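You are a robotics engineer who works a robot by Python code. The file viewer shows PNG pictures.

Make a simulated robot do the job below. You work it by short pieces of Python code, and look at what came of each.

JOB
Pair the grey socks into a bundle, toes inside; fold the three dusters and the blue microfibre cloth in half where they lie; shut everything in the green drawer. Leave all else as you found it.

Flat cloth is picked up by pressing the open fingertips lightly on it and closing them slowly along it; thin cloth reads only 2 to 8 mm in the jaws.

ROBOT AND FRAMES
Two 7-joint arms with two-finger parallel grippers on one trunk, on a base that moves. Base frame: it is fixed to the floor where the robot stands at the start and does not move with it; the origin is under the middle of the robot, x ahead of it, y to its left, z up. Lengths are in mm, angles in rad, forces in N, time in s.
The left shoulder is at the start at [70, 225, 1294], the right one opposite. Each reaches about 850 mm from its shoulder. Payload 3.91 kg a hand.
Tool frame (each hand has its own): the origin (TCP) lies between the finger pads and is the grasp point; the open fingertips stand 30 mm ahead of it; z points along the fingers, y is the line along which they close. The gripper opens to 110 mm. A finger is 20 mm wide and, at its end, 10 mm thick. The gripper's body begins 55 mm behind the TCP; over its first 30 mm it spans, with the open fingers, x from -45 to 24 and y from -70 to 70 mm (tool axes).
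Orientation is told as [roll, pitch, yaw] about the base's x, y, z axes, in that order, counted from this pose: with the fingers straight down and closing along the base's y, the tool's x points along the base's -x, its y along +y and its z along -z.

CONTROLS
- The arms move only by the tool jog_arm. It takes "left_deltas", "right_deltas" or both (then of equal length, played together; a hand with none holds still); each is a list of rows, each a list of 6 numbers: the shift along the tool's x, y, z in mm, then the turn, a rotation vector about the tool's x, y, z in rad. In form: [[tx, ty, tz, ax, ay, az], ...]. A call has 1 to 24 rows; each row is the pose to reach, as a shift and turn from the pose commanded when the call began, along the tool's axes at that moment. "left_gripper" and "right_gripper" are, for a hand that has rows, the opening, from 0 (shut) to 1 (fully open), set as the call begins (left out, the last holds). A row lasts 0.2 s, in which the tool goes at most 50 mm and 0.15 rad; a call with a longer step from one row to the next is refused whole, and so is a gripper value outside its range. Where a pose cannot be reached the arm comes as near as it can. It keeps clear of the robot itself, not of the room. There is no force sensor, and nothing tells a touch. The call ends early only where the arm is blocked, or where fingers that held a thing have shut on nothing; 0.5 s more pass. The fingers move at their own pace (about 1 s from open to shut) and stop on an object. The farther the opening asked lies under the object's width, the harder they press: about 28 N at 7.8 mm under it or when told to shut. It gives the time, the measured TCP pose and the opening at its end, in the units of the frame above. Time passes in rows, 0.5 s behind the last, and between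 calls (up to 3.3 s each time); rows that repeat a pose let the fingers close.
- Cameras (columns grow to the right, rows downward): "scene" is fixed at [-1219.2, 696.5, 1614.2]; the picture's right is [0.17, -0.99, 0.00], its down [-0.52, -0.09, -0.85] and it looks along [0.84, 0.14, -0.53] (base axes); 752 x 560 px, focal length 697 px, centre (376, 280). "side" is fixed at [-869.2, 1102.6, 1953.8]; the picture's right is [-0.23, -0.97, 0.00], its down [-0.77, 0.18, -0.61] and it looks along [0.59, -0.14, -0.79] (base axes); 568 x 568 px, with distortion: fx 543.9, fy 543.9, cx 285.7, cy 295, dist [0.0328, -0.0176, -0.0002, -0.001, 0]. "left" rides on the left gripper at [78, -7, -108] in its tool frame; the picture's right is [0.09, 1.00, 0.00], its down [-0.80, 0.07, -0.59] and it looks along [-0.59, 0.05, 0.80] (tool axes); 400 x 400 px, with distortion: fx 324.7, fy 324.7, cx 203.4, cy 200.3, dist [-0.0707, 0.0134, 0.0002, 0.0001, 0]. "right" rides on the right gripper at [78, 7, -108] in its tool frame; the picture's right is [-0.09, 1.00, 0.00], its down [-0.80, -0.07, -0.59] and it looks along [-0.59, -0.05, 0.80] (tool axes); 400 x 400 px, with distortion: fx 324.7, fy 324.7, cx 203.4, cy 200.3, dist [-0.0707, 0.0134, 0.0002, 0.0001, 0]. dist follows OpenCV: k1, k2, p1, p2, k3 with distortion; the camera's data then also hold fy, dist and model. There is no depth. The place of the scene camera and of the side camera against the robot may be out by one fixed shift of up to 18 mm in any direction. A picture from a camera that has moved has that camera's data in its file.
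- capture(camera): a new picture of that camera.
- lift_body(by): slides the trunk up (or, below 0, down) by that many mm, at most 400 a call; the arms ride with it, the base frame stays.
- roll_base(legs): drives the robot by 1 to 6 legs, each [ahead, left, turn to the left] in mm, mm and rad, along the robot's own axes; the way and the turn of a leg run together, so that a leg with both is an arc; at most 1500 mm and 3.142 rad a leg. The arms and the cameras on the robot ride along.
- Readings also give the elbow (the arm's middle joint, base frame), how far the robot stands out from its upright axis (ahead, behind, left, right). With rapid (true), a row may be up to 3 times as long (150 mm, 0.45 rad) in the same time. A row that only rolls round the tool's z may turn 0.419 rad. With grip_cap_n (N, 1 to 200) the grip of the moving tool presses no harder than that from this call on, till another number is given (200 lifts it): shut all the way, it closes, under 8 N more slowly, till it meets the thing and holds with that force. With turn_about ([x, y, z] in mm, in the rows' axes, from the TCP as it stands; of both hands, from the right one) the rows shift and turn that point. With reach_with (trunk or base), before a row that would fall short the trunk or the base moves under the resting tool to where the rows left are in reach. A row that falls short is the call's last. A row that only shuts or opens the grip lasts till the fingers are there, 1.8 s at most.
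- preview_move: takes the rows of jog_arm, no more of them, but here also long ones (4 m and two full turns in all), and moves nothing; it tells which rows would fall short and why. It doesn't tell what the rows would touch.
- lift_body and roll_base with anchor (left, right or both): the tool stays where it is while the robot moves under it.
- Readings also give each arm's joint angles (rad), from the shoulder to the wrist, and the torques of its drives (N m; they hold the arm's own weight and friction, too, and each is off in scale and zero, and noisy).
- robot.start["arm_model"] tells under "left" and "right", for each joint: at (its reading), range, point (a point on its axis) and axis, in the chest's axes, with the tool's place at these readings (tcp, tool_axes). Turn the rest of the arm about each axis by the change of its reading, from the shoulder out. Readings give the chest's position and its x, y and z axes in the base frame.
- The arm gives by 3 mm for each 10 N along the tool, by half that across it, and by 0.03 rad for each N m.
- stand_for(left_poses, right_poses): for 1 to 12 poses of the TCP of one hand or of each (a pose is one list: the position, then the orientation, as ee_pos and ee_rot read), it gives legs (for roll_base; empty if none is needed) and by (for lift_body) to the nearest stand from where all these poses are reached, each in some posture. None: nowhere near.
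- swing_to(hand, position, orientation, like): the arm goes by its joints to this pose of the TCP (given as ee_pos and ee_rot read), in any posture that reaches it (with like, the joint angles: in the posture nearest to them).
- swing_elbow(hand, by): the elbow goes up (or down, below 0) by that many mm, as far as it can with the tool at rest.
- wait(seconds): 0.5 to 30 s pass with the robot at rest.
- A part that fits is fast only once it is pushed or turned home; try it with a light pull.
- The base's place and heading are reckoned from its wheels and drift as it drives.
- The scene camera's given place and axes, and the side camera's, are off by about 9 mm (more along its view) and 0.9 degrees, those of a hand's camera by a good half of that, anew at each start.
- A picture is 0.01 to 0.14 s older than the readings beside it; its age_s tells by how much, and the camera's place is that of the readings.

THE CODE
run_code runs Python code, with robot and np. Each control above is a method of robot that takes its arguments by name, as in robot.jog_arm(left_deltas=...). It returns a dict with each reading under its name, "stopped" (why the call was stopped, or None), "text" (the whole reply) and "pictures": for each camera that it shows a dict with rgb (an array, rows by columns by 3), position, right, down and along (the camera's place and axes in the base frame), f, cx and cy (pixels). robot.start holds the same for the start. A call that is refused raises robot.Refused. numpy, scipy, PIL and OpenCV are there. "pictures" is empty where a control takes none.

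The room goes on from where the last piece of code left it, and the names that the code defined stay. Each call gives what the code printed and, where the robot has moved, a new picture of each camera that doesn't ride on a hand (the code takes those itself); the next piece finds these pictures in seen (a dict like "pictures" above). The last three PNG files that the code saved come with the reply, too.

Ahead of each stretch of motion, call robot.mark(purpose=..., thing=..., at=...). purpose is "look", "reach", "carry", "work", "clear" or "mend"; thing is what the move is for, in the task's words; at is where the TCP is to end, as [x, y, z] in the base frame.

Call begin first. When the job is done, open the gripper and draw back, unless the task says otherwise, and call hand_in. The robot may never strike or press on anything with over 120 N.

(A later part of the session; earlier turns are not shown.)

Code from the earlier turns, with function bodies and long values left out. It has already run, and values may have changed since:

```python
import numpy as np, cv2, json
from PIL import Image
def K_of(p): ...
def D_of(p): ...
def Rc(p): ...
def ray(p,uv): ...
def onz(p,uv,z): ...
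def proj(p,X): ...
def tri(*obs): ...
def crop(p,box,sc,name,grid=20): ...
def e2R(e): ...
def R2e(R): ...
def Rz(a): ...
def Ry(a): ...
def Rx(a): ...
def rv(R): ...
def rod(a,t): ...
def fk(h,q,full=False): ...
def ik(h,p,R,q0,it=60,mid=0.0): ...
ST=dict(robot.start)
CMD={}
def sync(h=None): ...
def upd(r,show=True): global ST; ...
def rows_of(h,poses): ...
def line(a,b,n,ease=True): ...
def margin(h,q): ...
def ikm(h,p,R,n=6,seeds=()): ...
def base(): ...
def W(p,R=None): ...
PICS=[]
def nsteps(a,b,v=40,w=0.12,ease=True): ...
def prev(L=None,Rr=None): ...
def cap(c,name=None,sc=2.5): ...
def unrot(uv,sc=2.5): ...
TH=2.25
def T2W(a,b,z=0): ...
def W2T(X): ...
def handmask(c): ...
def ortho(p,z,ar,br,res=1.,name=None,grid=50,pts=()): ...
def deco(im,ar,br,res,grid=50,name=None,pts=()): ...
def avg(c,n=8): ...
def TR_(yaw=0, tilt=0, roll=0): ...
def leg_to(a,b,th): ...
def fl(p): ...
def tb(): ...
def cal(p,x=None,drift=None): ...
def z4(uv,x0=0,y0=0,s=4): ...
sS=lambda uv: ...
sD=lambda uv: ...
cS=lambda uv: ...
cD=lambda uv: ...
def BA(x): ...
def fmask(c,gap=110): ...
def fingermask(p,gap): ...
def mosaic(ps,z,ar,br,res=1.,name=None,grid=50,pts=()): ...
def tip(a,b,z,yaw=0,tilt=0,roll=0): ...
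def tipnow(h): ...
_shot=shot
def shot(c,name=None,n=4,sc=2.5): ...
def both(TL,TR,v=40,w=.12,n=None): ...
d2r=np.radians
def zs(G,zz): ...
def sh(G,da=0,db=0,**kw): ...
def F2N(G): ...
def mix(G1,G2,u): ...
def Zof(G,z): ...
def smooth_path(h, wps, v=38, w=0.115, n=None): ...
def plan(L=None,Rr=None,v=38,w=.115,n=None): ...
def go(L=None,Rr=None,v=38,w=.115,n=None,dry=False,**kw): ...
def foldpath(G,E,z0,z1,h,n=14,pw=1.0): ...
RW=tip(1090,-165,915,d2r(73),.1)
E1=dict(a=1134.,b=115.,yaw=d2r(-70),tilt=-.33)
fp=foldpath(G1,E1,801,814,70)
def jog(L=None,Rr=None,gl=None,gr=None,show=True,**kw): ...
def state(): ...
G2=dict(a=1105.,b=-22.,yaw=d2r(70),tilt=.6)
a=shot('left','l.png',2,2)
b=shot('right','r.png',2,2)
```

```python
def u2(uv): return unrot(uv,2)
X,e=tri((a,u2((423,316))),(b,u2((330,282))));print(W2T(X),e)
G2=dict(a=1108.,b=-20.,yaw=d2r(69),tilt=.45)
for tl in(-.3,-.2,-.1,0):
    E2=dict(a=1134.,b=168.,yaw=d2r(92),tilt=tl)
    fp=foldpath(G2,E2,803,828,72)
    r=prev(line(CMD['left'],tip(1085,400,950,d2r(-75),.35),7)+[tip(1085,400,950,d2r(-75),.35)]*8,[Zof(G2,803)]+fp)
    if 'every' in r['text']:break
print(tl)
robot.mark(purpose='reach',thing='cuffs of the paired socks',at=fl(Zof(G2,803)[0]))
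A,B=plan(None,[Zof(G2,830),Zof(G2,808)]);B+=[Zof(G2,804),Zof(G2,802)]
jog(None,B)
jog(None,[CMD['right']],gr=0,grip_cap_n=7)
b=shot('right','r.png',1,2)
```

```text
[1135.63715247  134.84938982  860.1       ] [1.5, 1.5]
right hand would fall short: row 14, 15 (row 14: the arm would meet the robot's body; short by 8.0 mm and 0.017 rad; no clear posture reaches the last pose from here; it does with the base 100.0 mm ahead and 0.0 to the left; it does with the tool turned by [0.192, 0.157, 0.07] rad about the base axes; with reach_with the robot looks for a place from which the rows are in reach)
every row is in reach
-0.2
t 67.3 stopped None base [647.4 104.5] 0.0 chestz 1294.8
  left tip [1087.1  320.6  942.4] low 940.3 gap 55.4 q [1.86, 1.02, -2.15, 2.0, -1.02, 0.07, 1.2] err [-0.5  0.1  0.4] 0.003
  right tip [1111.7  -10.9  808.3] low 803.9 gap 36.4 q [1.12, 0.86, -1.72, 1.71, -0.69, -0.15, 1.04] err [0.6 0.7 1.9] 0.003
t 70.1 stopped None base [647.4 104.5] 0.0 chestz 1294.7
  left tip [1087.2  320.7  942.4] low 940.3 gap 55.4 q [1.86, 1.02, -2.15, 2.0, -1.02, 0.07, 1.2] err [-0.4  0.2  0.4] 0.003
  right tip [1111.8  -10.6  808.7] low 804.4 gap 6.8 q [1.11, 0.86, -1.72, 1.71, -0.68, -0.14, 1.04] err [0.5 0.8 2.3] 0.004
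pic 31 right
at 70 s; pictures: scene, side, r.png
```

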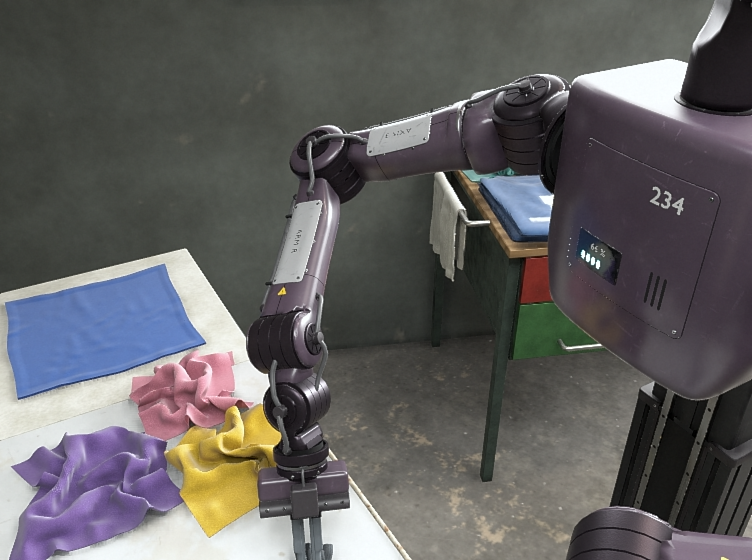

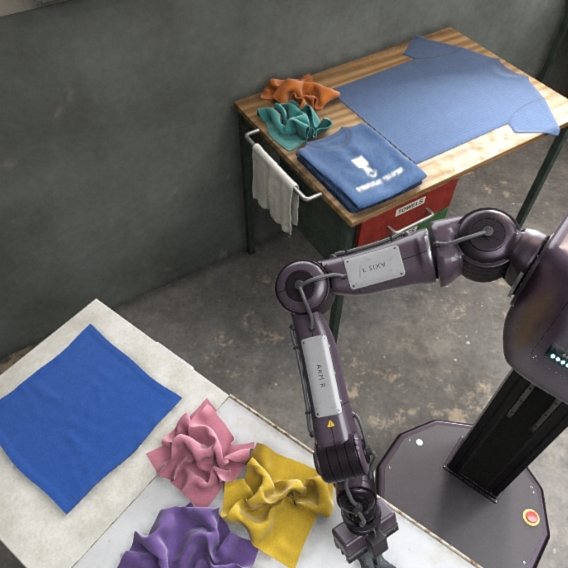

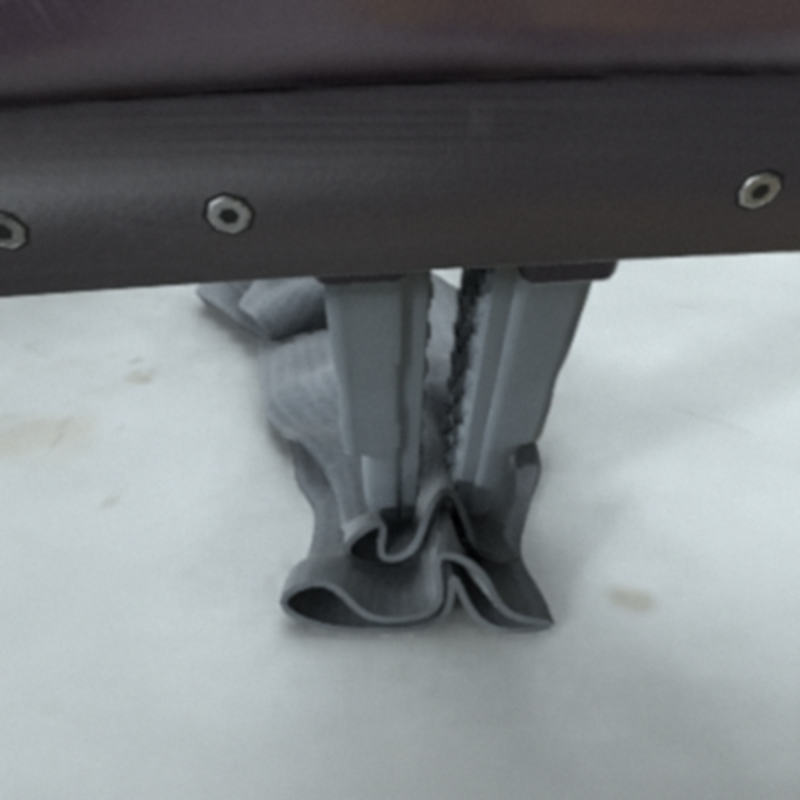

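```python
bz=[(-19,808),(-15,820),(-6,835),(8,851),(26,866),(48,878),(72,884),(96,884),(120,878),(141,867),(158,854),(169,842),(175,832)]
fp=[]
for b_,z in bz:
    u=(b_+20)/195
    fp.append(tip(np.interp(b_,[-20,70,175],[1108,1134,1134]),b_,z,d2r(69+21*u),.45-.65*min(1,u*1.15)))
LW=tip(1085,385,945,d2r(-75),.35)
LL=line(CMD['left'],LW,7)+[LW]*6
r=prev(LL,fp)
if 'every' in r['text']:
    robot.mark(purpose='work',thing='fold the cuffs over the toes',at=fl(fp[-1][0]))
    jog(LL,fp,gr=0,grip_cap_n=14)
    a=shot('left','l.png',2,2);b=shot('right','r.png',2,2)
```

```text
every row is in reach
t 73.9 stopped None base [647.4 104.5] 0.0 chestz 1293.4
  left tip [1087.4  375.7  948.7] low 945.2 gap 55.4 q [1.88, 1.28, -2.15, 1.96, -0.99, 0.18, 0.93] err [-0.  -0.3  0.3] 0.004
  right tip [1134.3  165.2  834.5] low 832.5 gap 6.0 q [1.37, -0.34, -2.0, 0.75, -1.36, 0.05, 1.15] err [ 0.3 -0.   0.5] 0.009
pic 32 left
pic 33 right
at 74 s; pictures: scene, side, l.png, r.png
```

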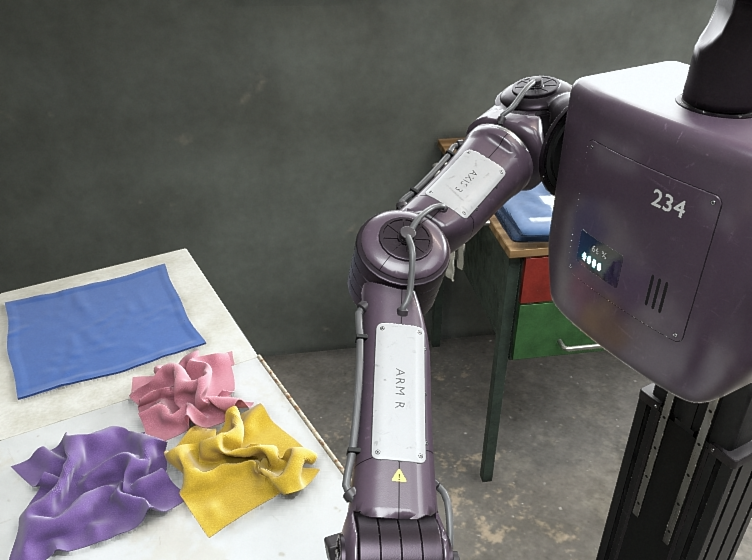

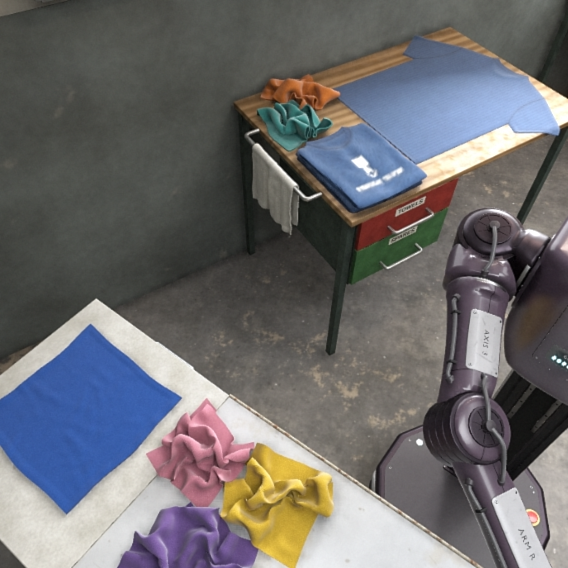

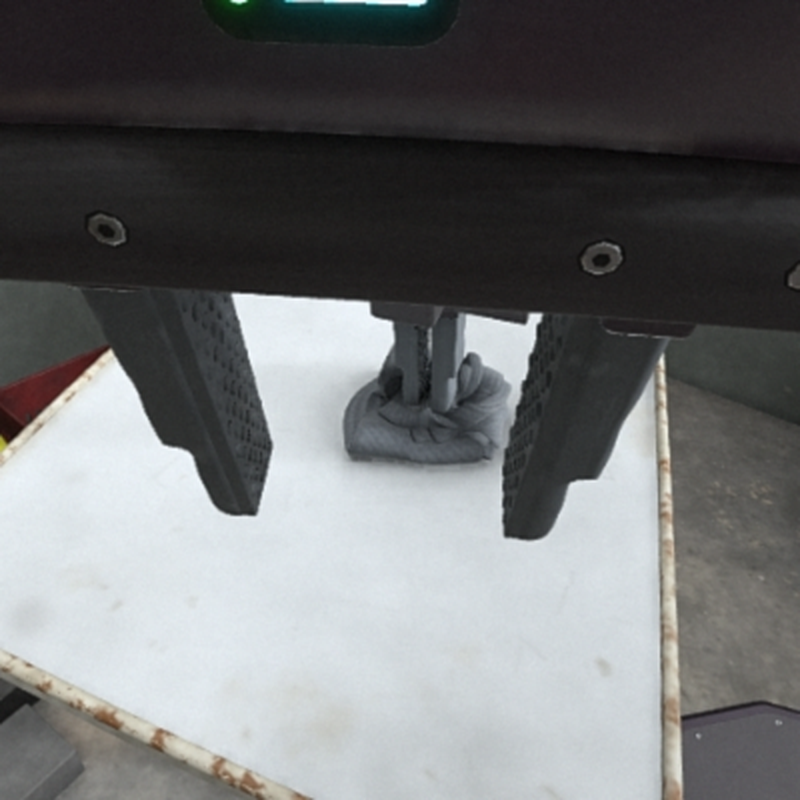

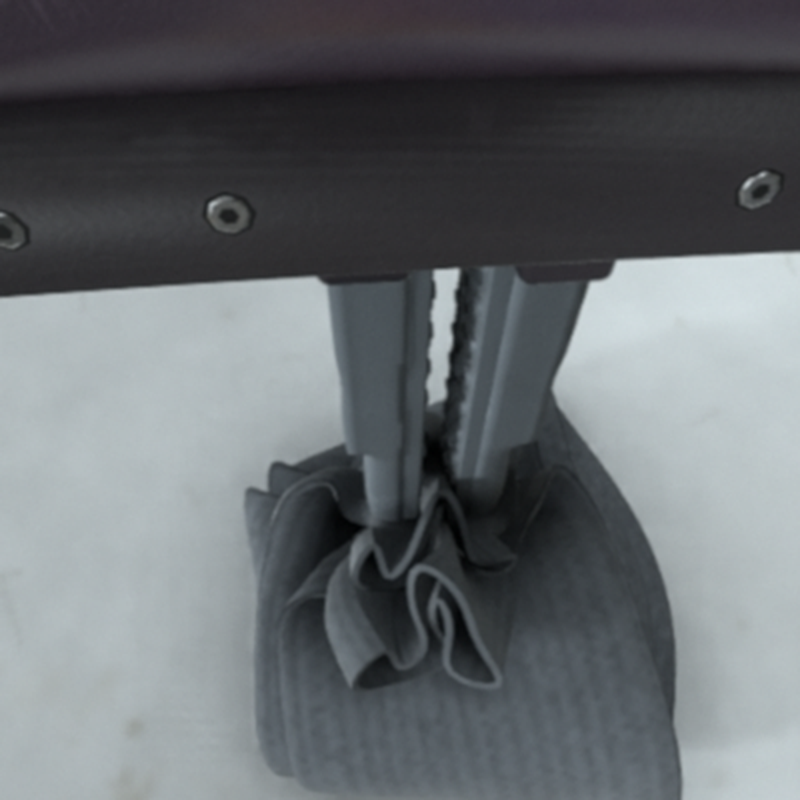

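```python
def zoomr(p,c,w,name,sc=8,gain=1.0):
    im=p['rgb'][::-1,::-1];x0=max(0,int(c[0]-w));y0=max(0,int(c[1]-w))
    im=cv2.resize(im[y0:y0+2*w,x0:x0+2*w],None,fx=sc,fy=sc,interpolation=cv2.INTER_CUBIC)
    Image.fromarray(np.clip(im*gain,0,255).astype(np.uint8)).save(name);return x0,y0
a=shot('left',None,8)
print(zoomr(a,(214,200),55,'a.png',9,1.6))
mosaic([b],815,(1050,1230),(50,250),.25,'b.png');
```

```text
pic 34 left
(159, 145)
at 74 s; pictures: a.png, b.png
```

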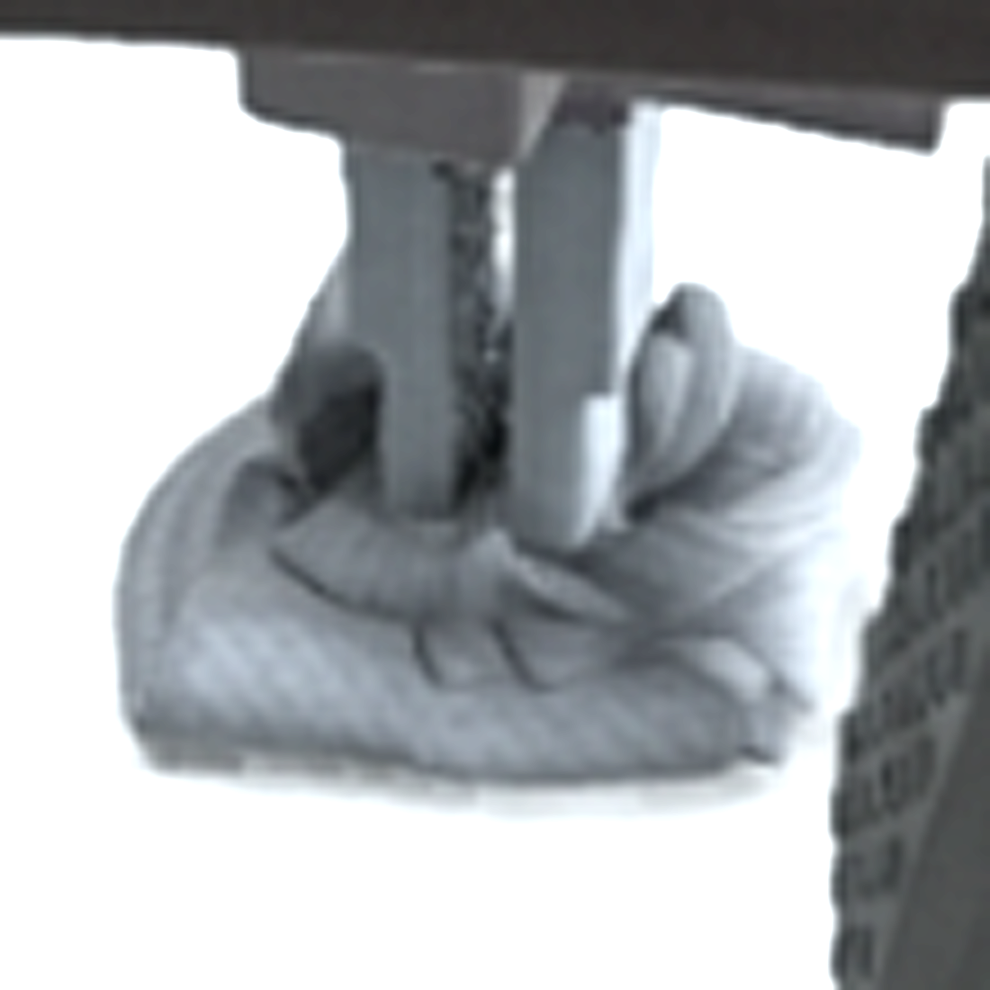

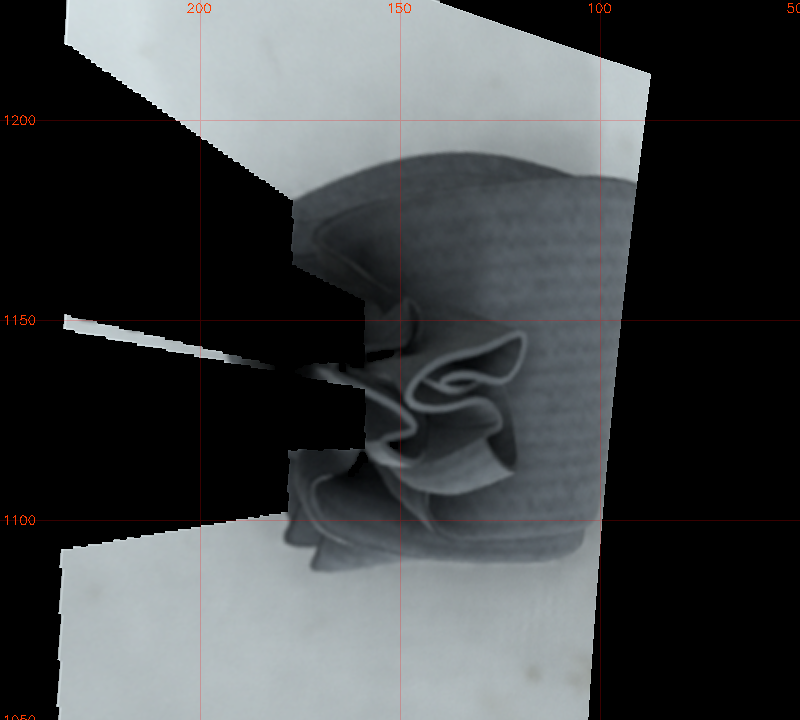

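```python
rows=[tip(1134,b_,z,d2r(90),tl) for b_,z,tl in[(175,832,-.2),(175,832,-.2),(179,832,-.16),(186,831,-.11),(192,830,-.05),(197,828,0.),(203,826,.05),(209,824,.1),(218,823,.15),(228,825,.2),(236,834,.25)]]
r=prev(None,rows)
if 'every' in r['text']:
    robot.mark(purpose='work',thing='smooth the cuffs over the toes',at=fl(rows[-1][0]))
    jog(None,rows,gr=12.5/110)
    a=shot('left',None,6);b=shot('right','r.png',2,2);zoomr(a,(214,210),60,'a.png',8,1.5)
```

```text
every row is in reach
t 77.2 stopped None base [647.4 104.5] 0.0 chestz 1293.4
  left tip [1087.4  375.9  948.7] low 945.2 gap 55.4 q [1.88, 1.28, -2.15, 1.96, -0.99, 0.18, 0.93] err [-0.1 -0.1  0.3] 0.003
  right tip [1134.1  244.7  837. ] low 834.5 gap 12.0 q [1.32, -0.1, -1.82, 1.02, -1.03, -0.0, 1.13] err [ 0.  -0.8  0.6] 0.006
pic 35 left
pic 36 right
at 78 s; pictures: scene, side, r.png, a.png
```

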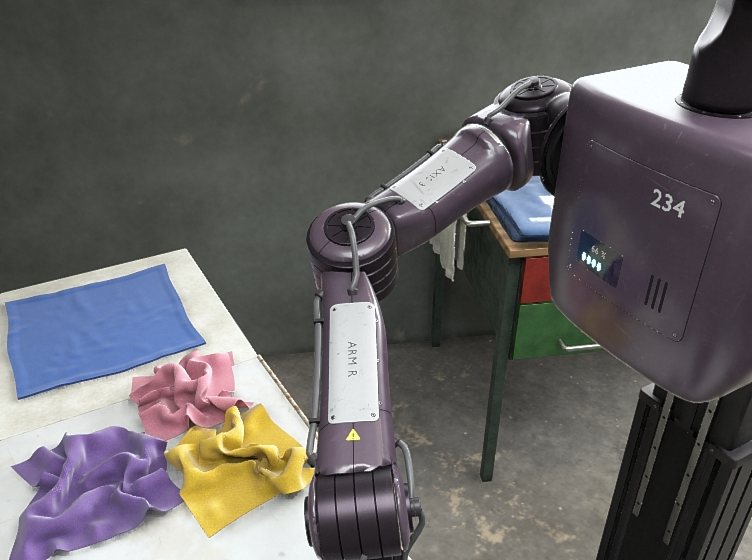

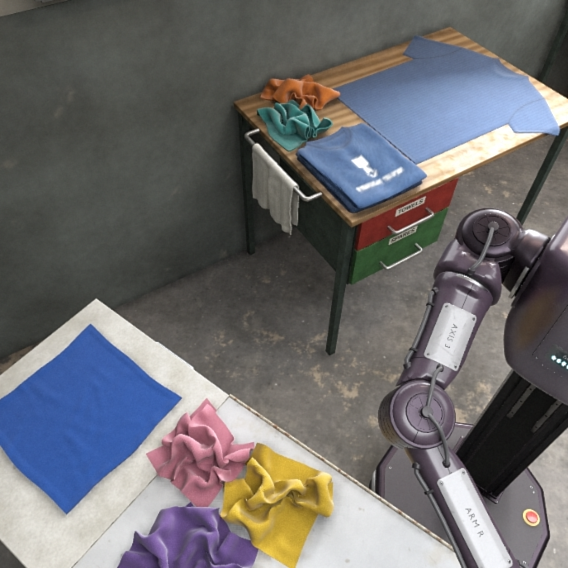

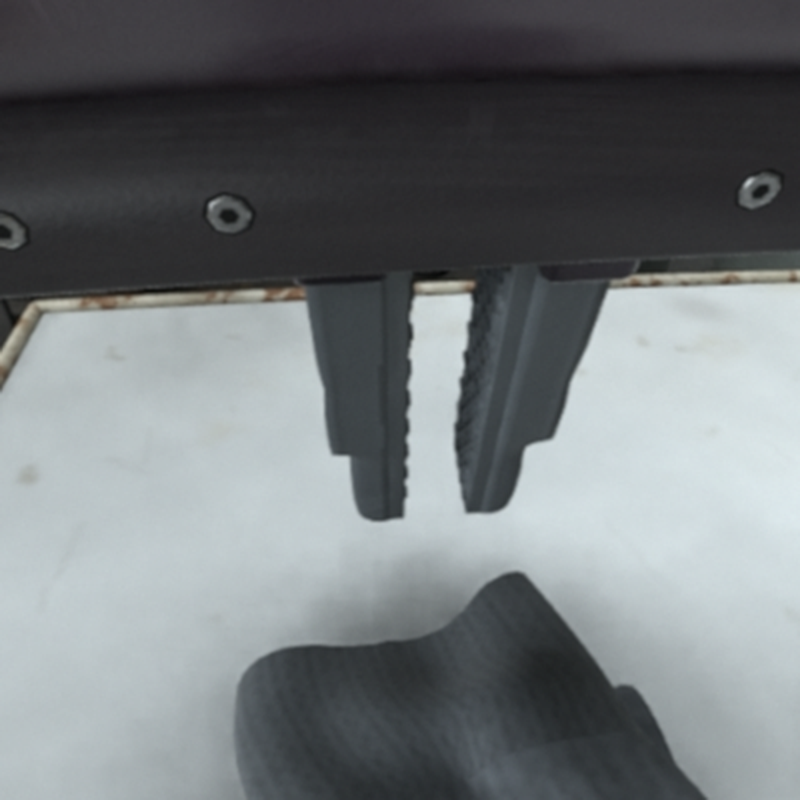

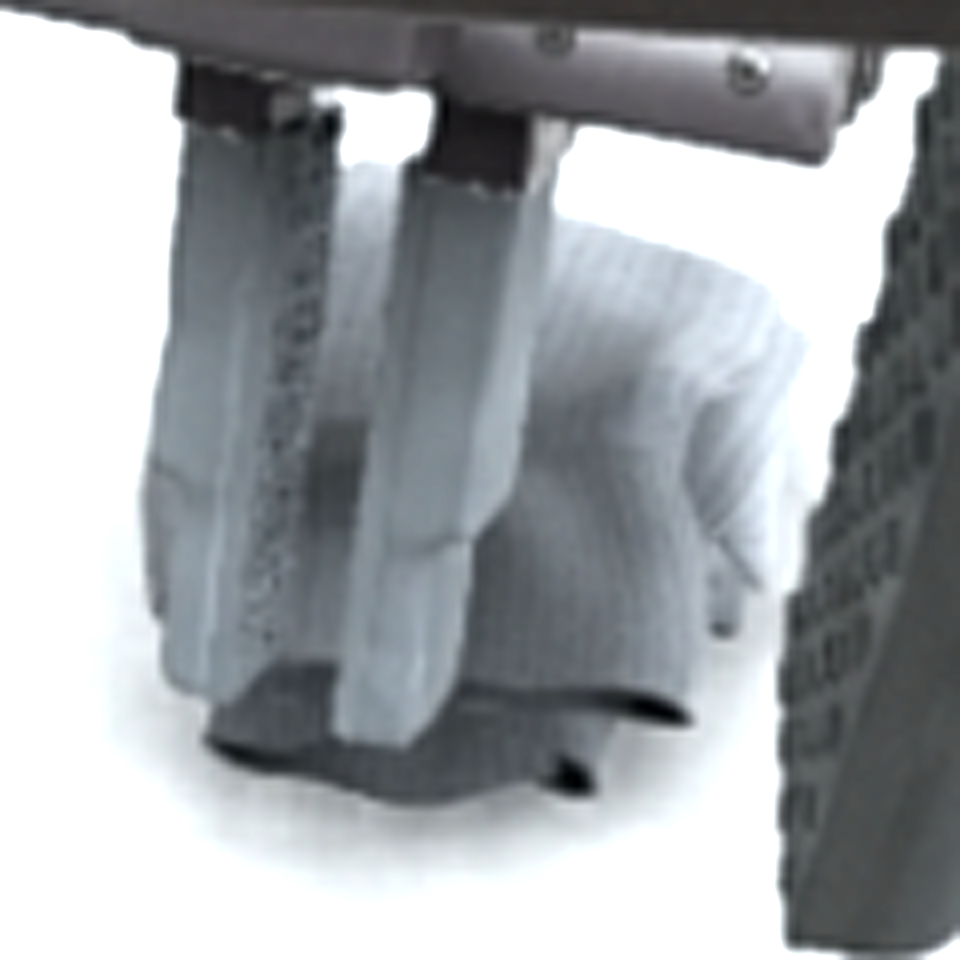

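```python
def reach(L=None,Rr=None):
    k={}
    if L:k['left_deltas']=rows_of('left',L)
    if Rr:k['right_deltas']=rows_of('right',Rr)
    return robot.preview_move(**k)['text'][:600]
B0=104.5
for x_,z in((400,960),(400,1130),(480,1130),(600,1130),(730,940)):
    print(x_,z,reach([tip(1047,B0+130,960,d2r(-45),.3),tip(647+x_,B0+135,z,d2r(-45),.45)],[tip(1100,B0+100,900,d2r(80),.3),tip(1047,B0-130,960,d2r(45),.3),tip(647+x_,B0-135,z,d2r(45),.45)][1:]))
```

```text
400 960 every row is in reach
400 1130 every row is in reach
480 1130 every row is in reach
600 1130 every row is in reach
730 940 every row is in reach
at 78 s; pictures: scene, side
```

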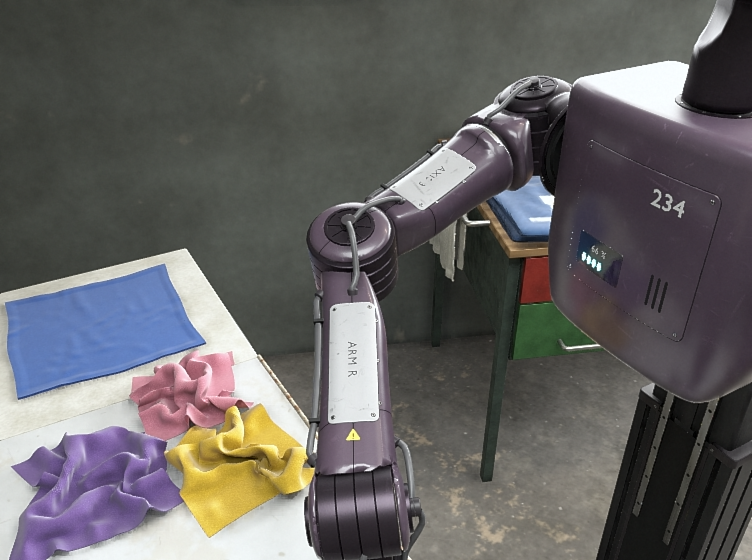

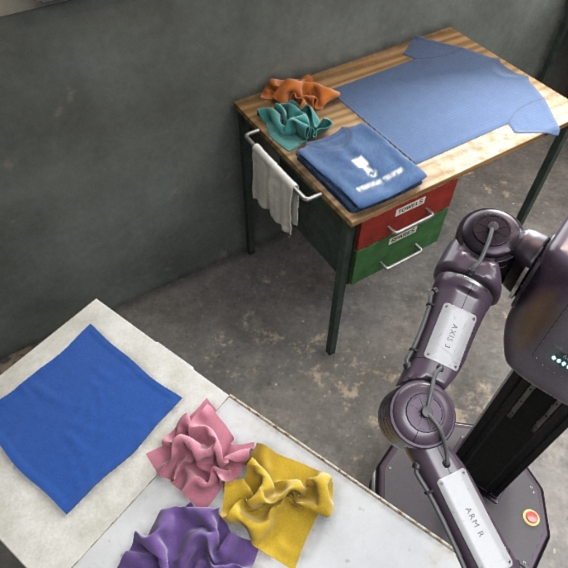

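```python
TL=tip(1035,B0+125,950,d2r(-45),.08);TR=tip(1045,B0-125,950,d2r(45),.08)
robot.mark(purpose='reach',thing='yellow duster',at=fl(tip(1052,-375,950,d2r(45),.08)[0]))
ok=go([tip(1085,376,950,d2r(-70),.3),TL],[tip(1130,225,895,d2r(85),.2),tip(1090,100,945,d2r(65),.1),TR],gl=100/110,gr=100/110)
if ok:
    a=shot('left','l.png',3,2);b=shot('right','r.png',3,2)
    mosaic([a,b],815,(1000,1300),(0,300),.35,'a.png');
```

```text
t 80.9 stopped None base [647.4 104.5] 0.0 chestz 1295.3
  left tip [1040.9  223.4  950.5] low 949.5 gap 99.6 q [1.8, 0.68, -2.01, 2.13, -1.17, -0.06, 2.2] err [ 0.2 -0.6 -0.1] 0.004
  right tip [1050.6  -15.9  951.1] low 950.3 gap 99.6 q [1.68, 0.7, -1.87, 2.08, -1.26, -0.08, 2.14] err [ 0.  -1.   0.5] 0.004
pic 37 left
pic 38 right
at 81 s; pictures: scene, side, l.png, r.png, a.png
```

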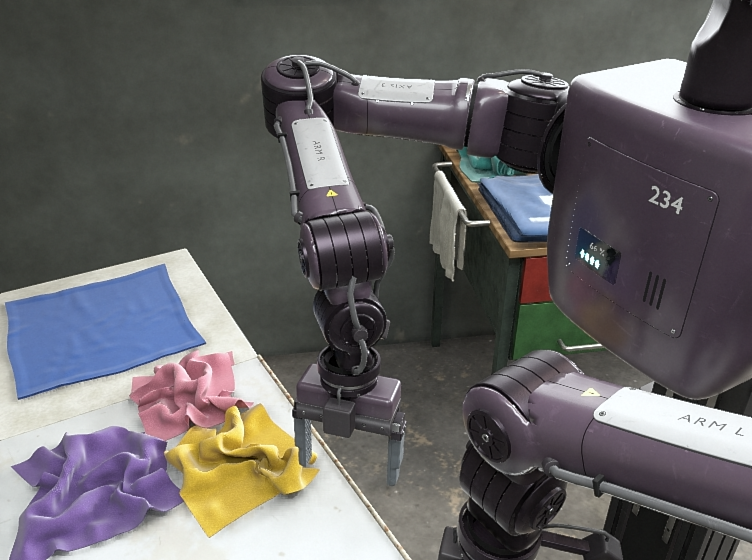

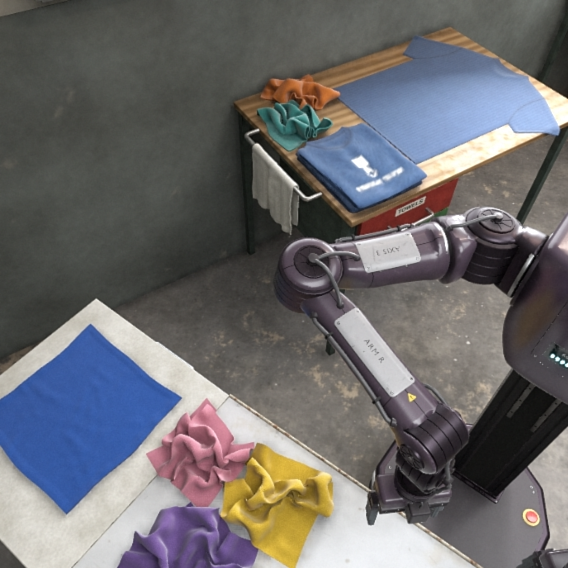

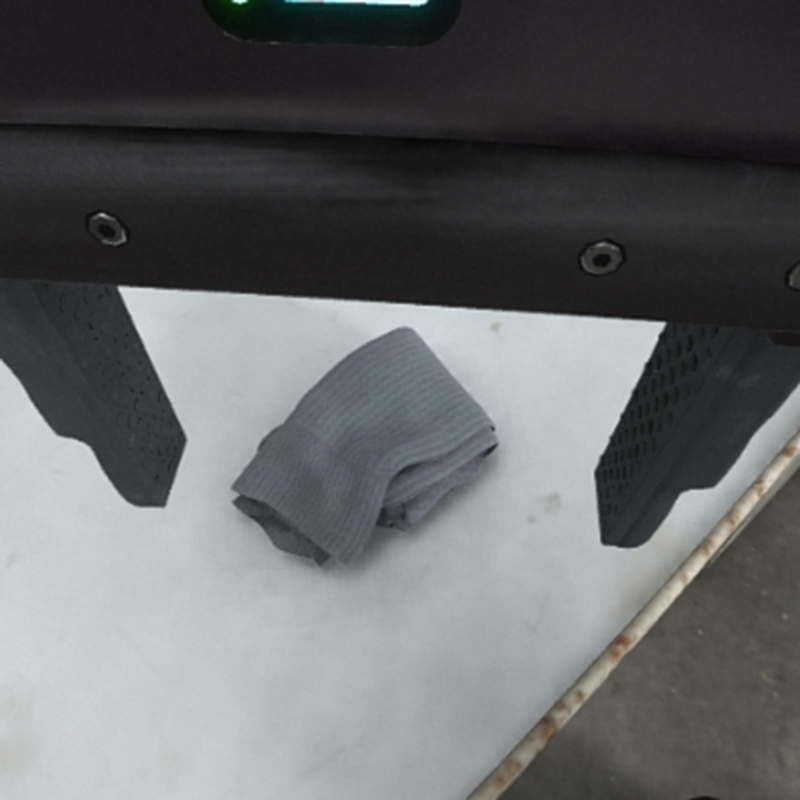

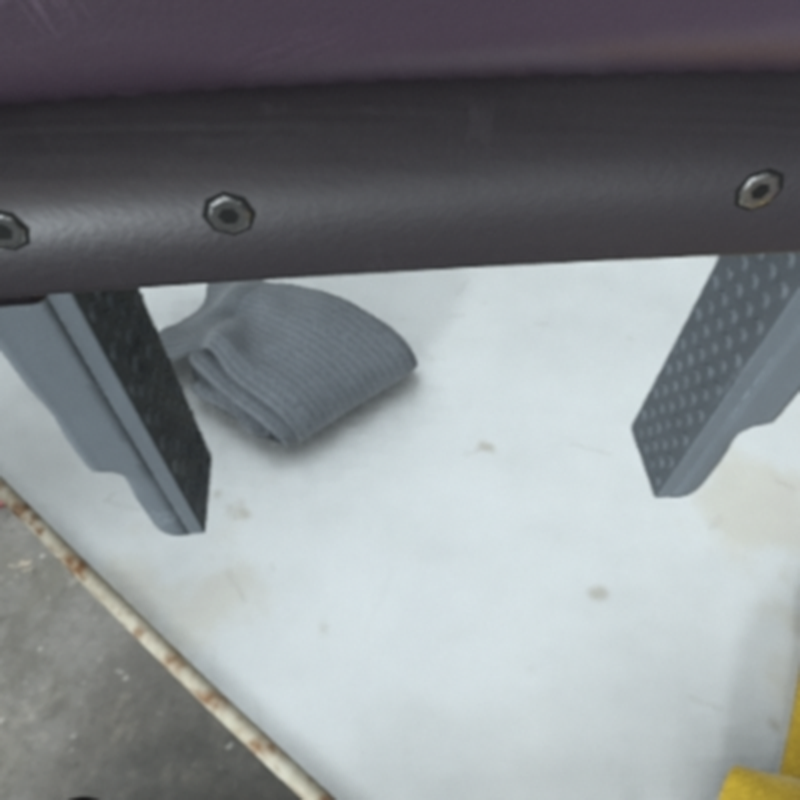

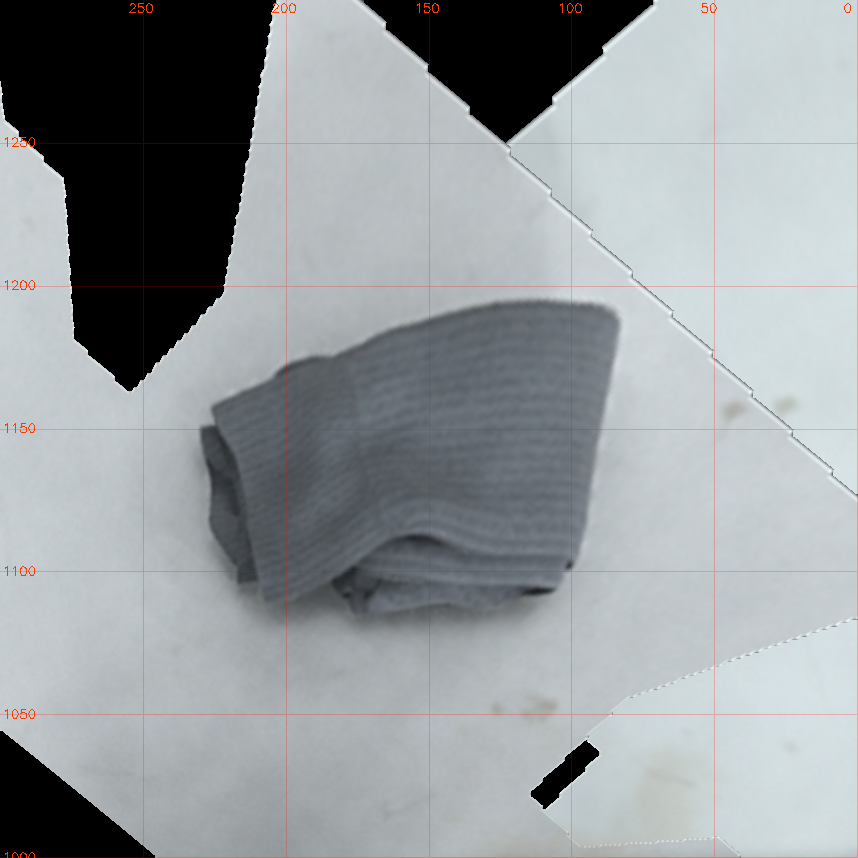

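```python
def drive(legs,**kw):
    r=robot.roll_base(legs=legs,**kw);upd(r,False);sync();state()
    ex={k:v for k,v in r.items() if k not in robot.start and k!='text'}
    if ex: print('EXTRA',ex)
    return r
drive([leg_to(655,-250,TH)])
a=shot('left','l.png',4,2.5);b=shot('right','r.png',4,2.5)
mosaic([a,b],804,(950,1450),(-620,50),.5,'a.png');
```

```text
t 83.4 stopped None base [ 660.3 -241.2] 0.003 chestz 1295.3
  left tip [1046.7 -117.8  950.7] low 949.8 gap 99.6 q [1.8, 0.68, -2.01, 2.13, -1.17, -0.06, 2.2] err [ 0. -0.  0.] 0.0
  right tip [1057.6 -356.3  951.5] low 950.6 gap 99.6 q [1.68, 0.7, -1.87, 2.08, -1.26, -0.09, 2.15] err [ 0. -0.  0.] 0.0
pic 39 left
pic 40 right
at 83 s; pictures: scene, side, l.png, r.png, a.png
```

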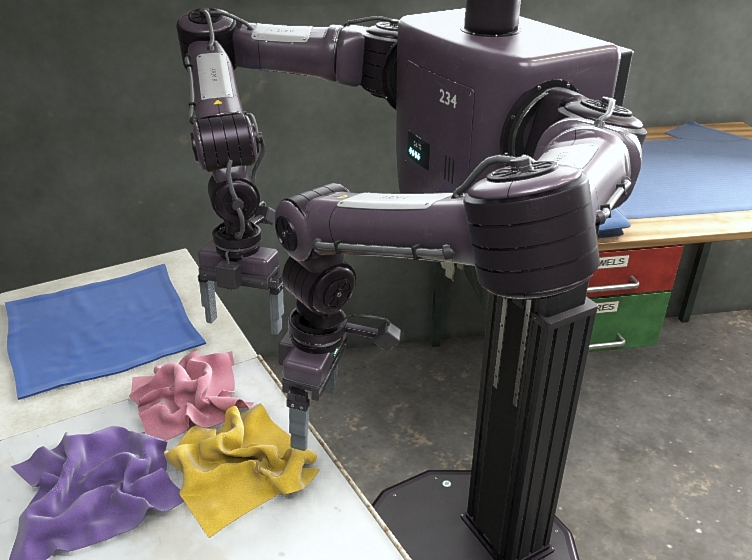

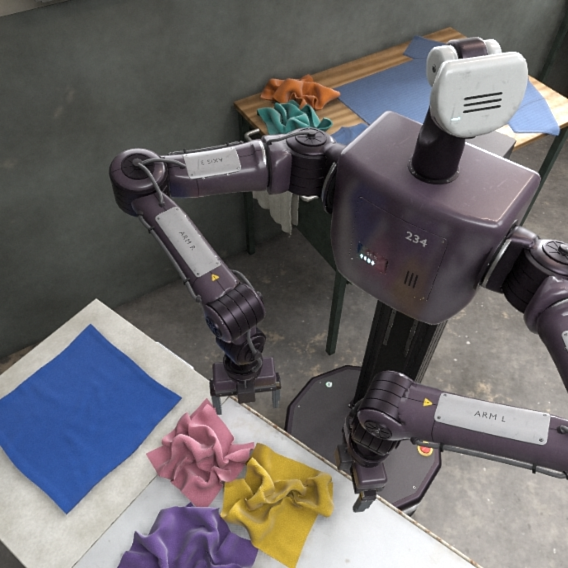

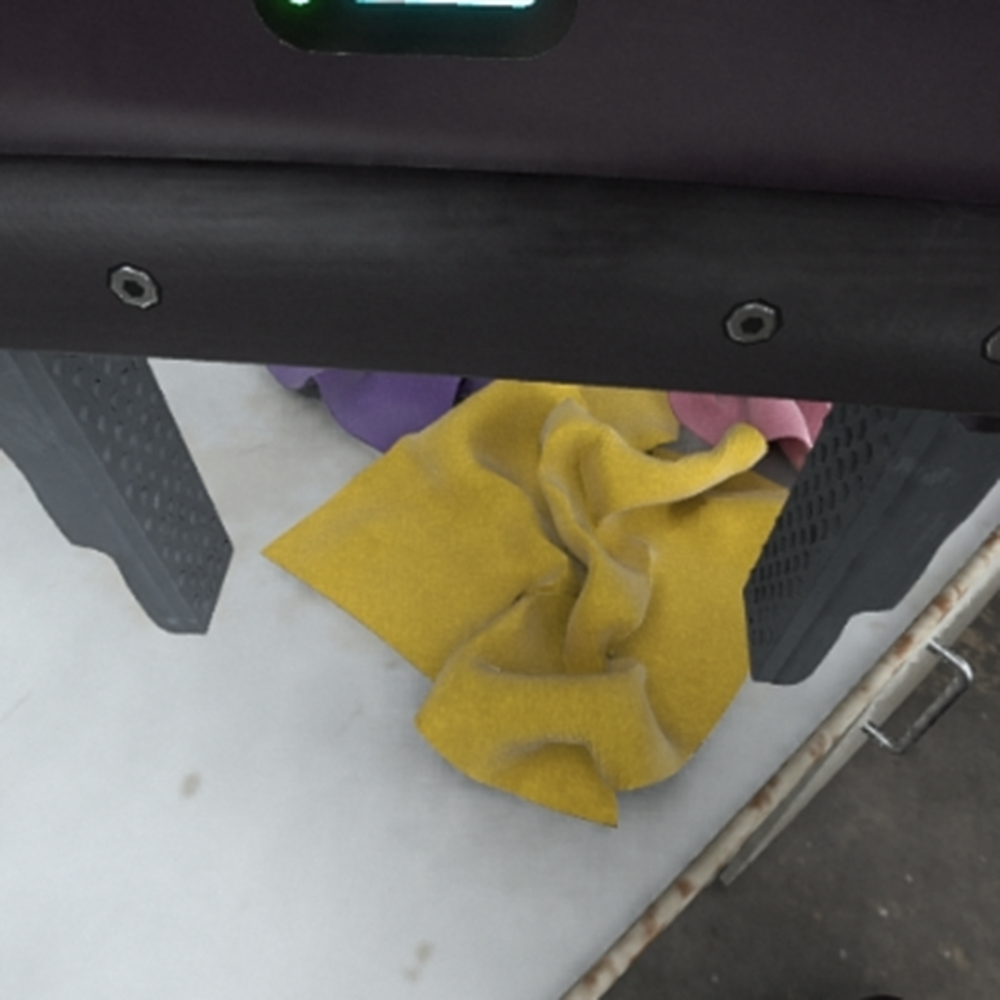

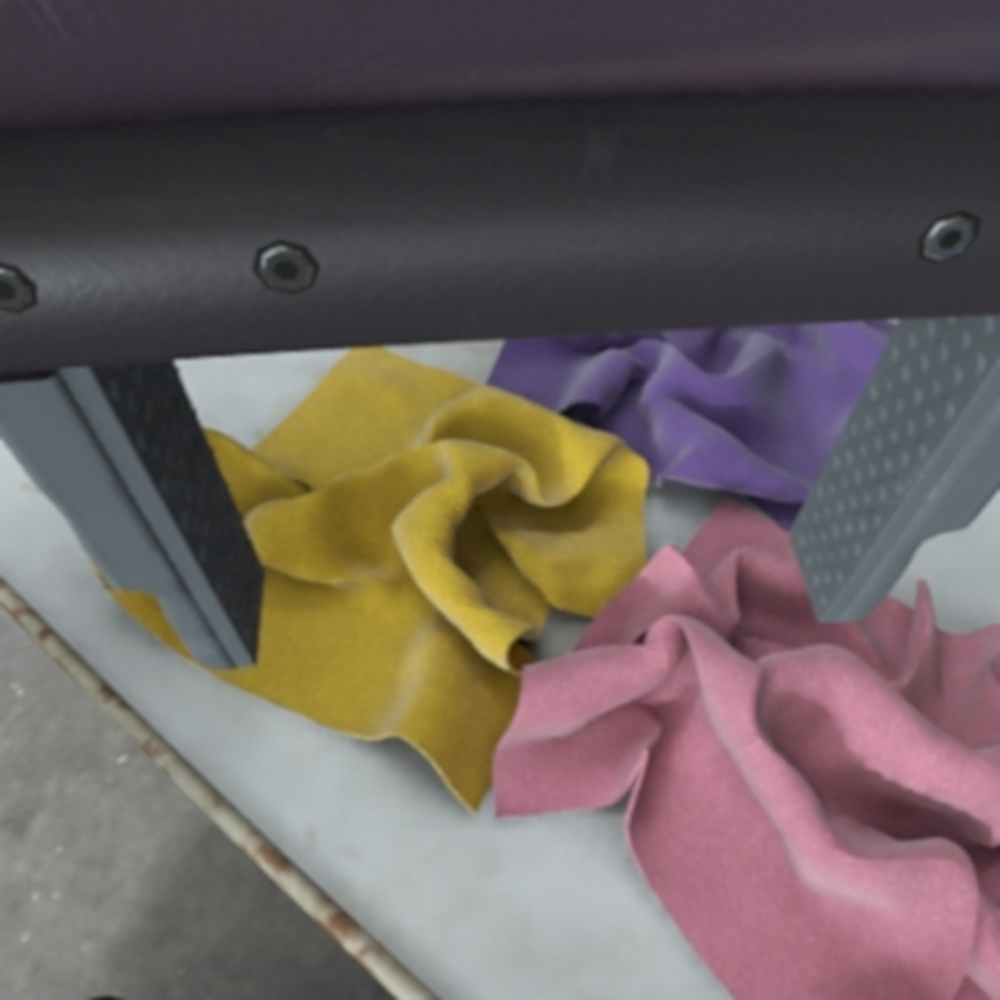

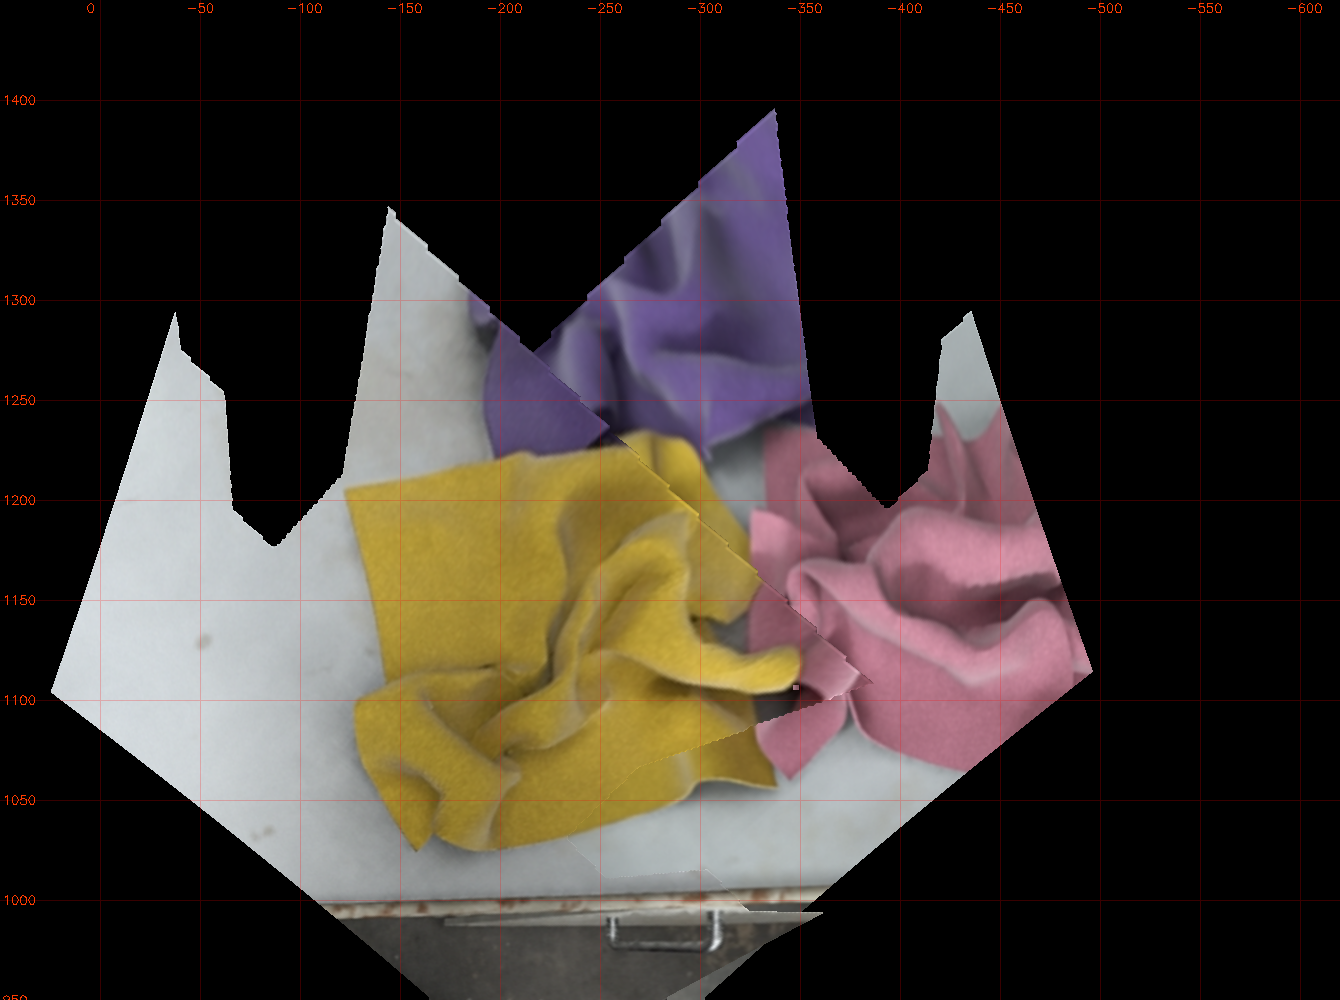

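```python
FIX=np.r_[T2W(-2.8,4.3)[:2],.004]
def shot(c,name=None,n=3,sc=2):
    p=_shot(c,name,n,sc)
    if c in('left','right'):p['gap']=ST[c+'_finger_gap'];return cal(p)
    return cal(p,None,FIX)
a0,b0=a,b
GL=dict(a=1047.,b=-152.,yaw=d2r(-60),tilt=.3);GR=dict(a=1066.,b=-305.,yaw=d2r(12),tilt=.15)
robot.mark(purpose='reach',thing='near corners of the yellow duster',at=fl(Zof(GR,802)[0]))
if go([Zof(sh(GL,-8,14),856)],[Zof(sh(GR,-12,-6),856)],gl=28/110,gr=34/110):
    a=shot('left','l.png',3,2.5);b=shot('right','r.png',3,2.5)
    i1=mosaic([a],803,(990,1140),(-230,-90),.25,grid=25,pts=[(GL['a'],GL['b'])]);i2=mosaic([b],803,(990,1140),(-390,-250),.25,grid=25,pts=[(GR['a'],GR['b'])])
    Image.fromarray(np.hstack([i1,i2])).save('a.png')
```

```text
t 85.3 stopped None base [ 660.4 -241.6] 0.003 chestz 1295.5
  left tip [1043.8 -147.6  858.6] low 855.7 gap 59.6 q [1.57, 0.74, -2.16, 2.06, -0.73, -0.32, 1.68] err [ 0.1 -1.4 -0.3] 0.002
  right tip [1063.5 -309.9  856.8] low 855.3 gap 59.8 q [1.43, 0.48, -1.92, 1.89, -1.15, -0.39, 2.73] err [-0.2 -1.  -0.7] 0.004
pic 41 left
pic 42 right
at 86 s; pictures: scene, side, l.png, r.png, a.png
```

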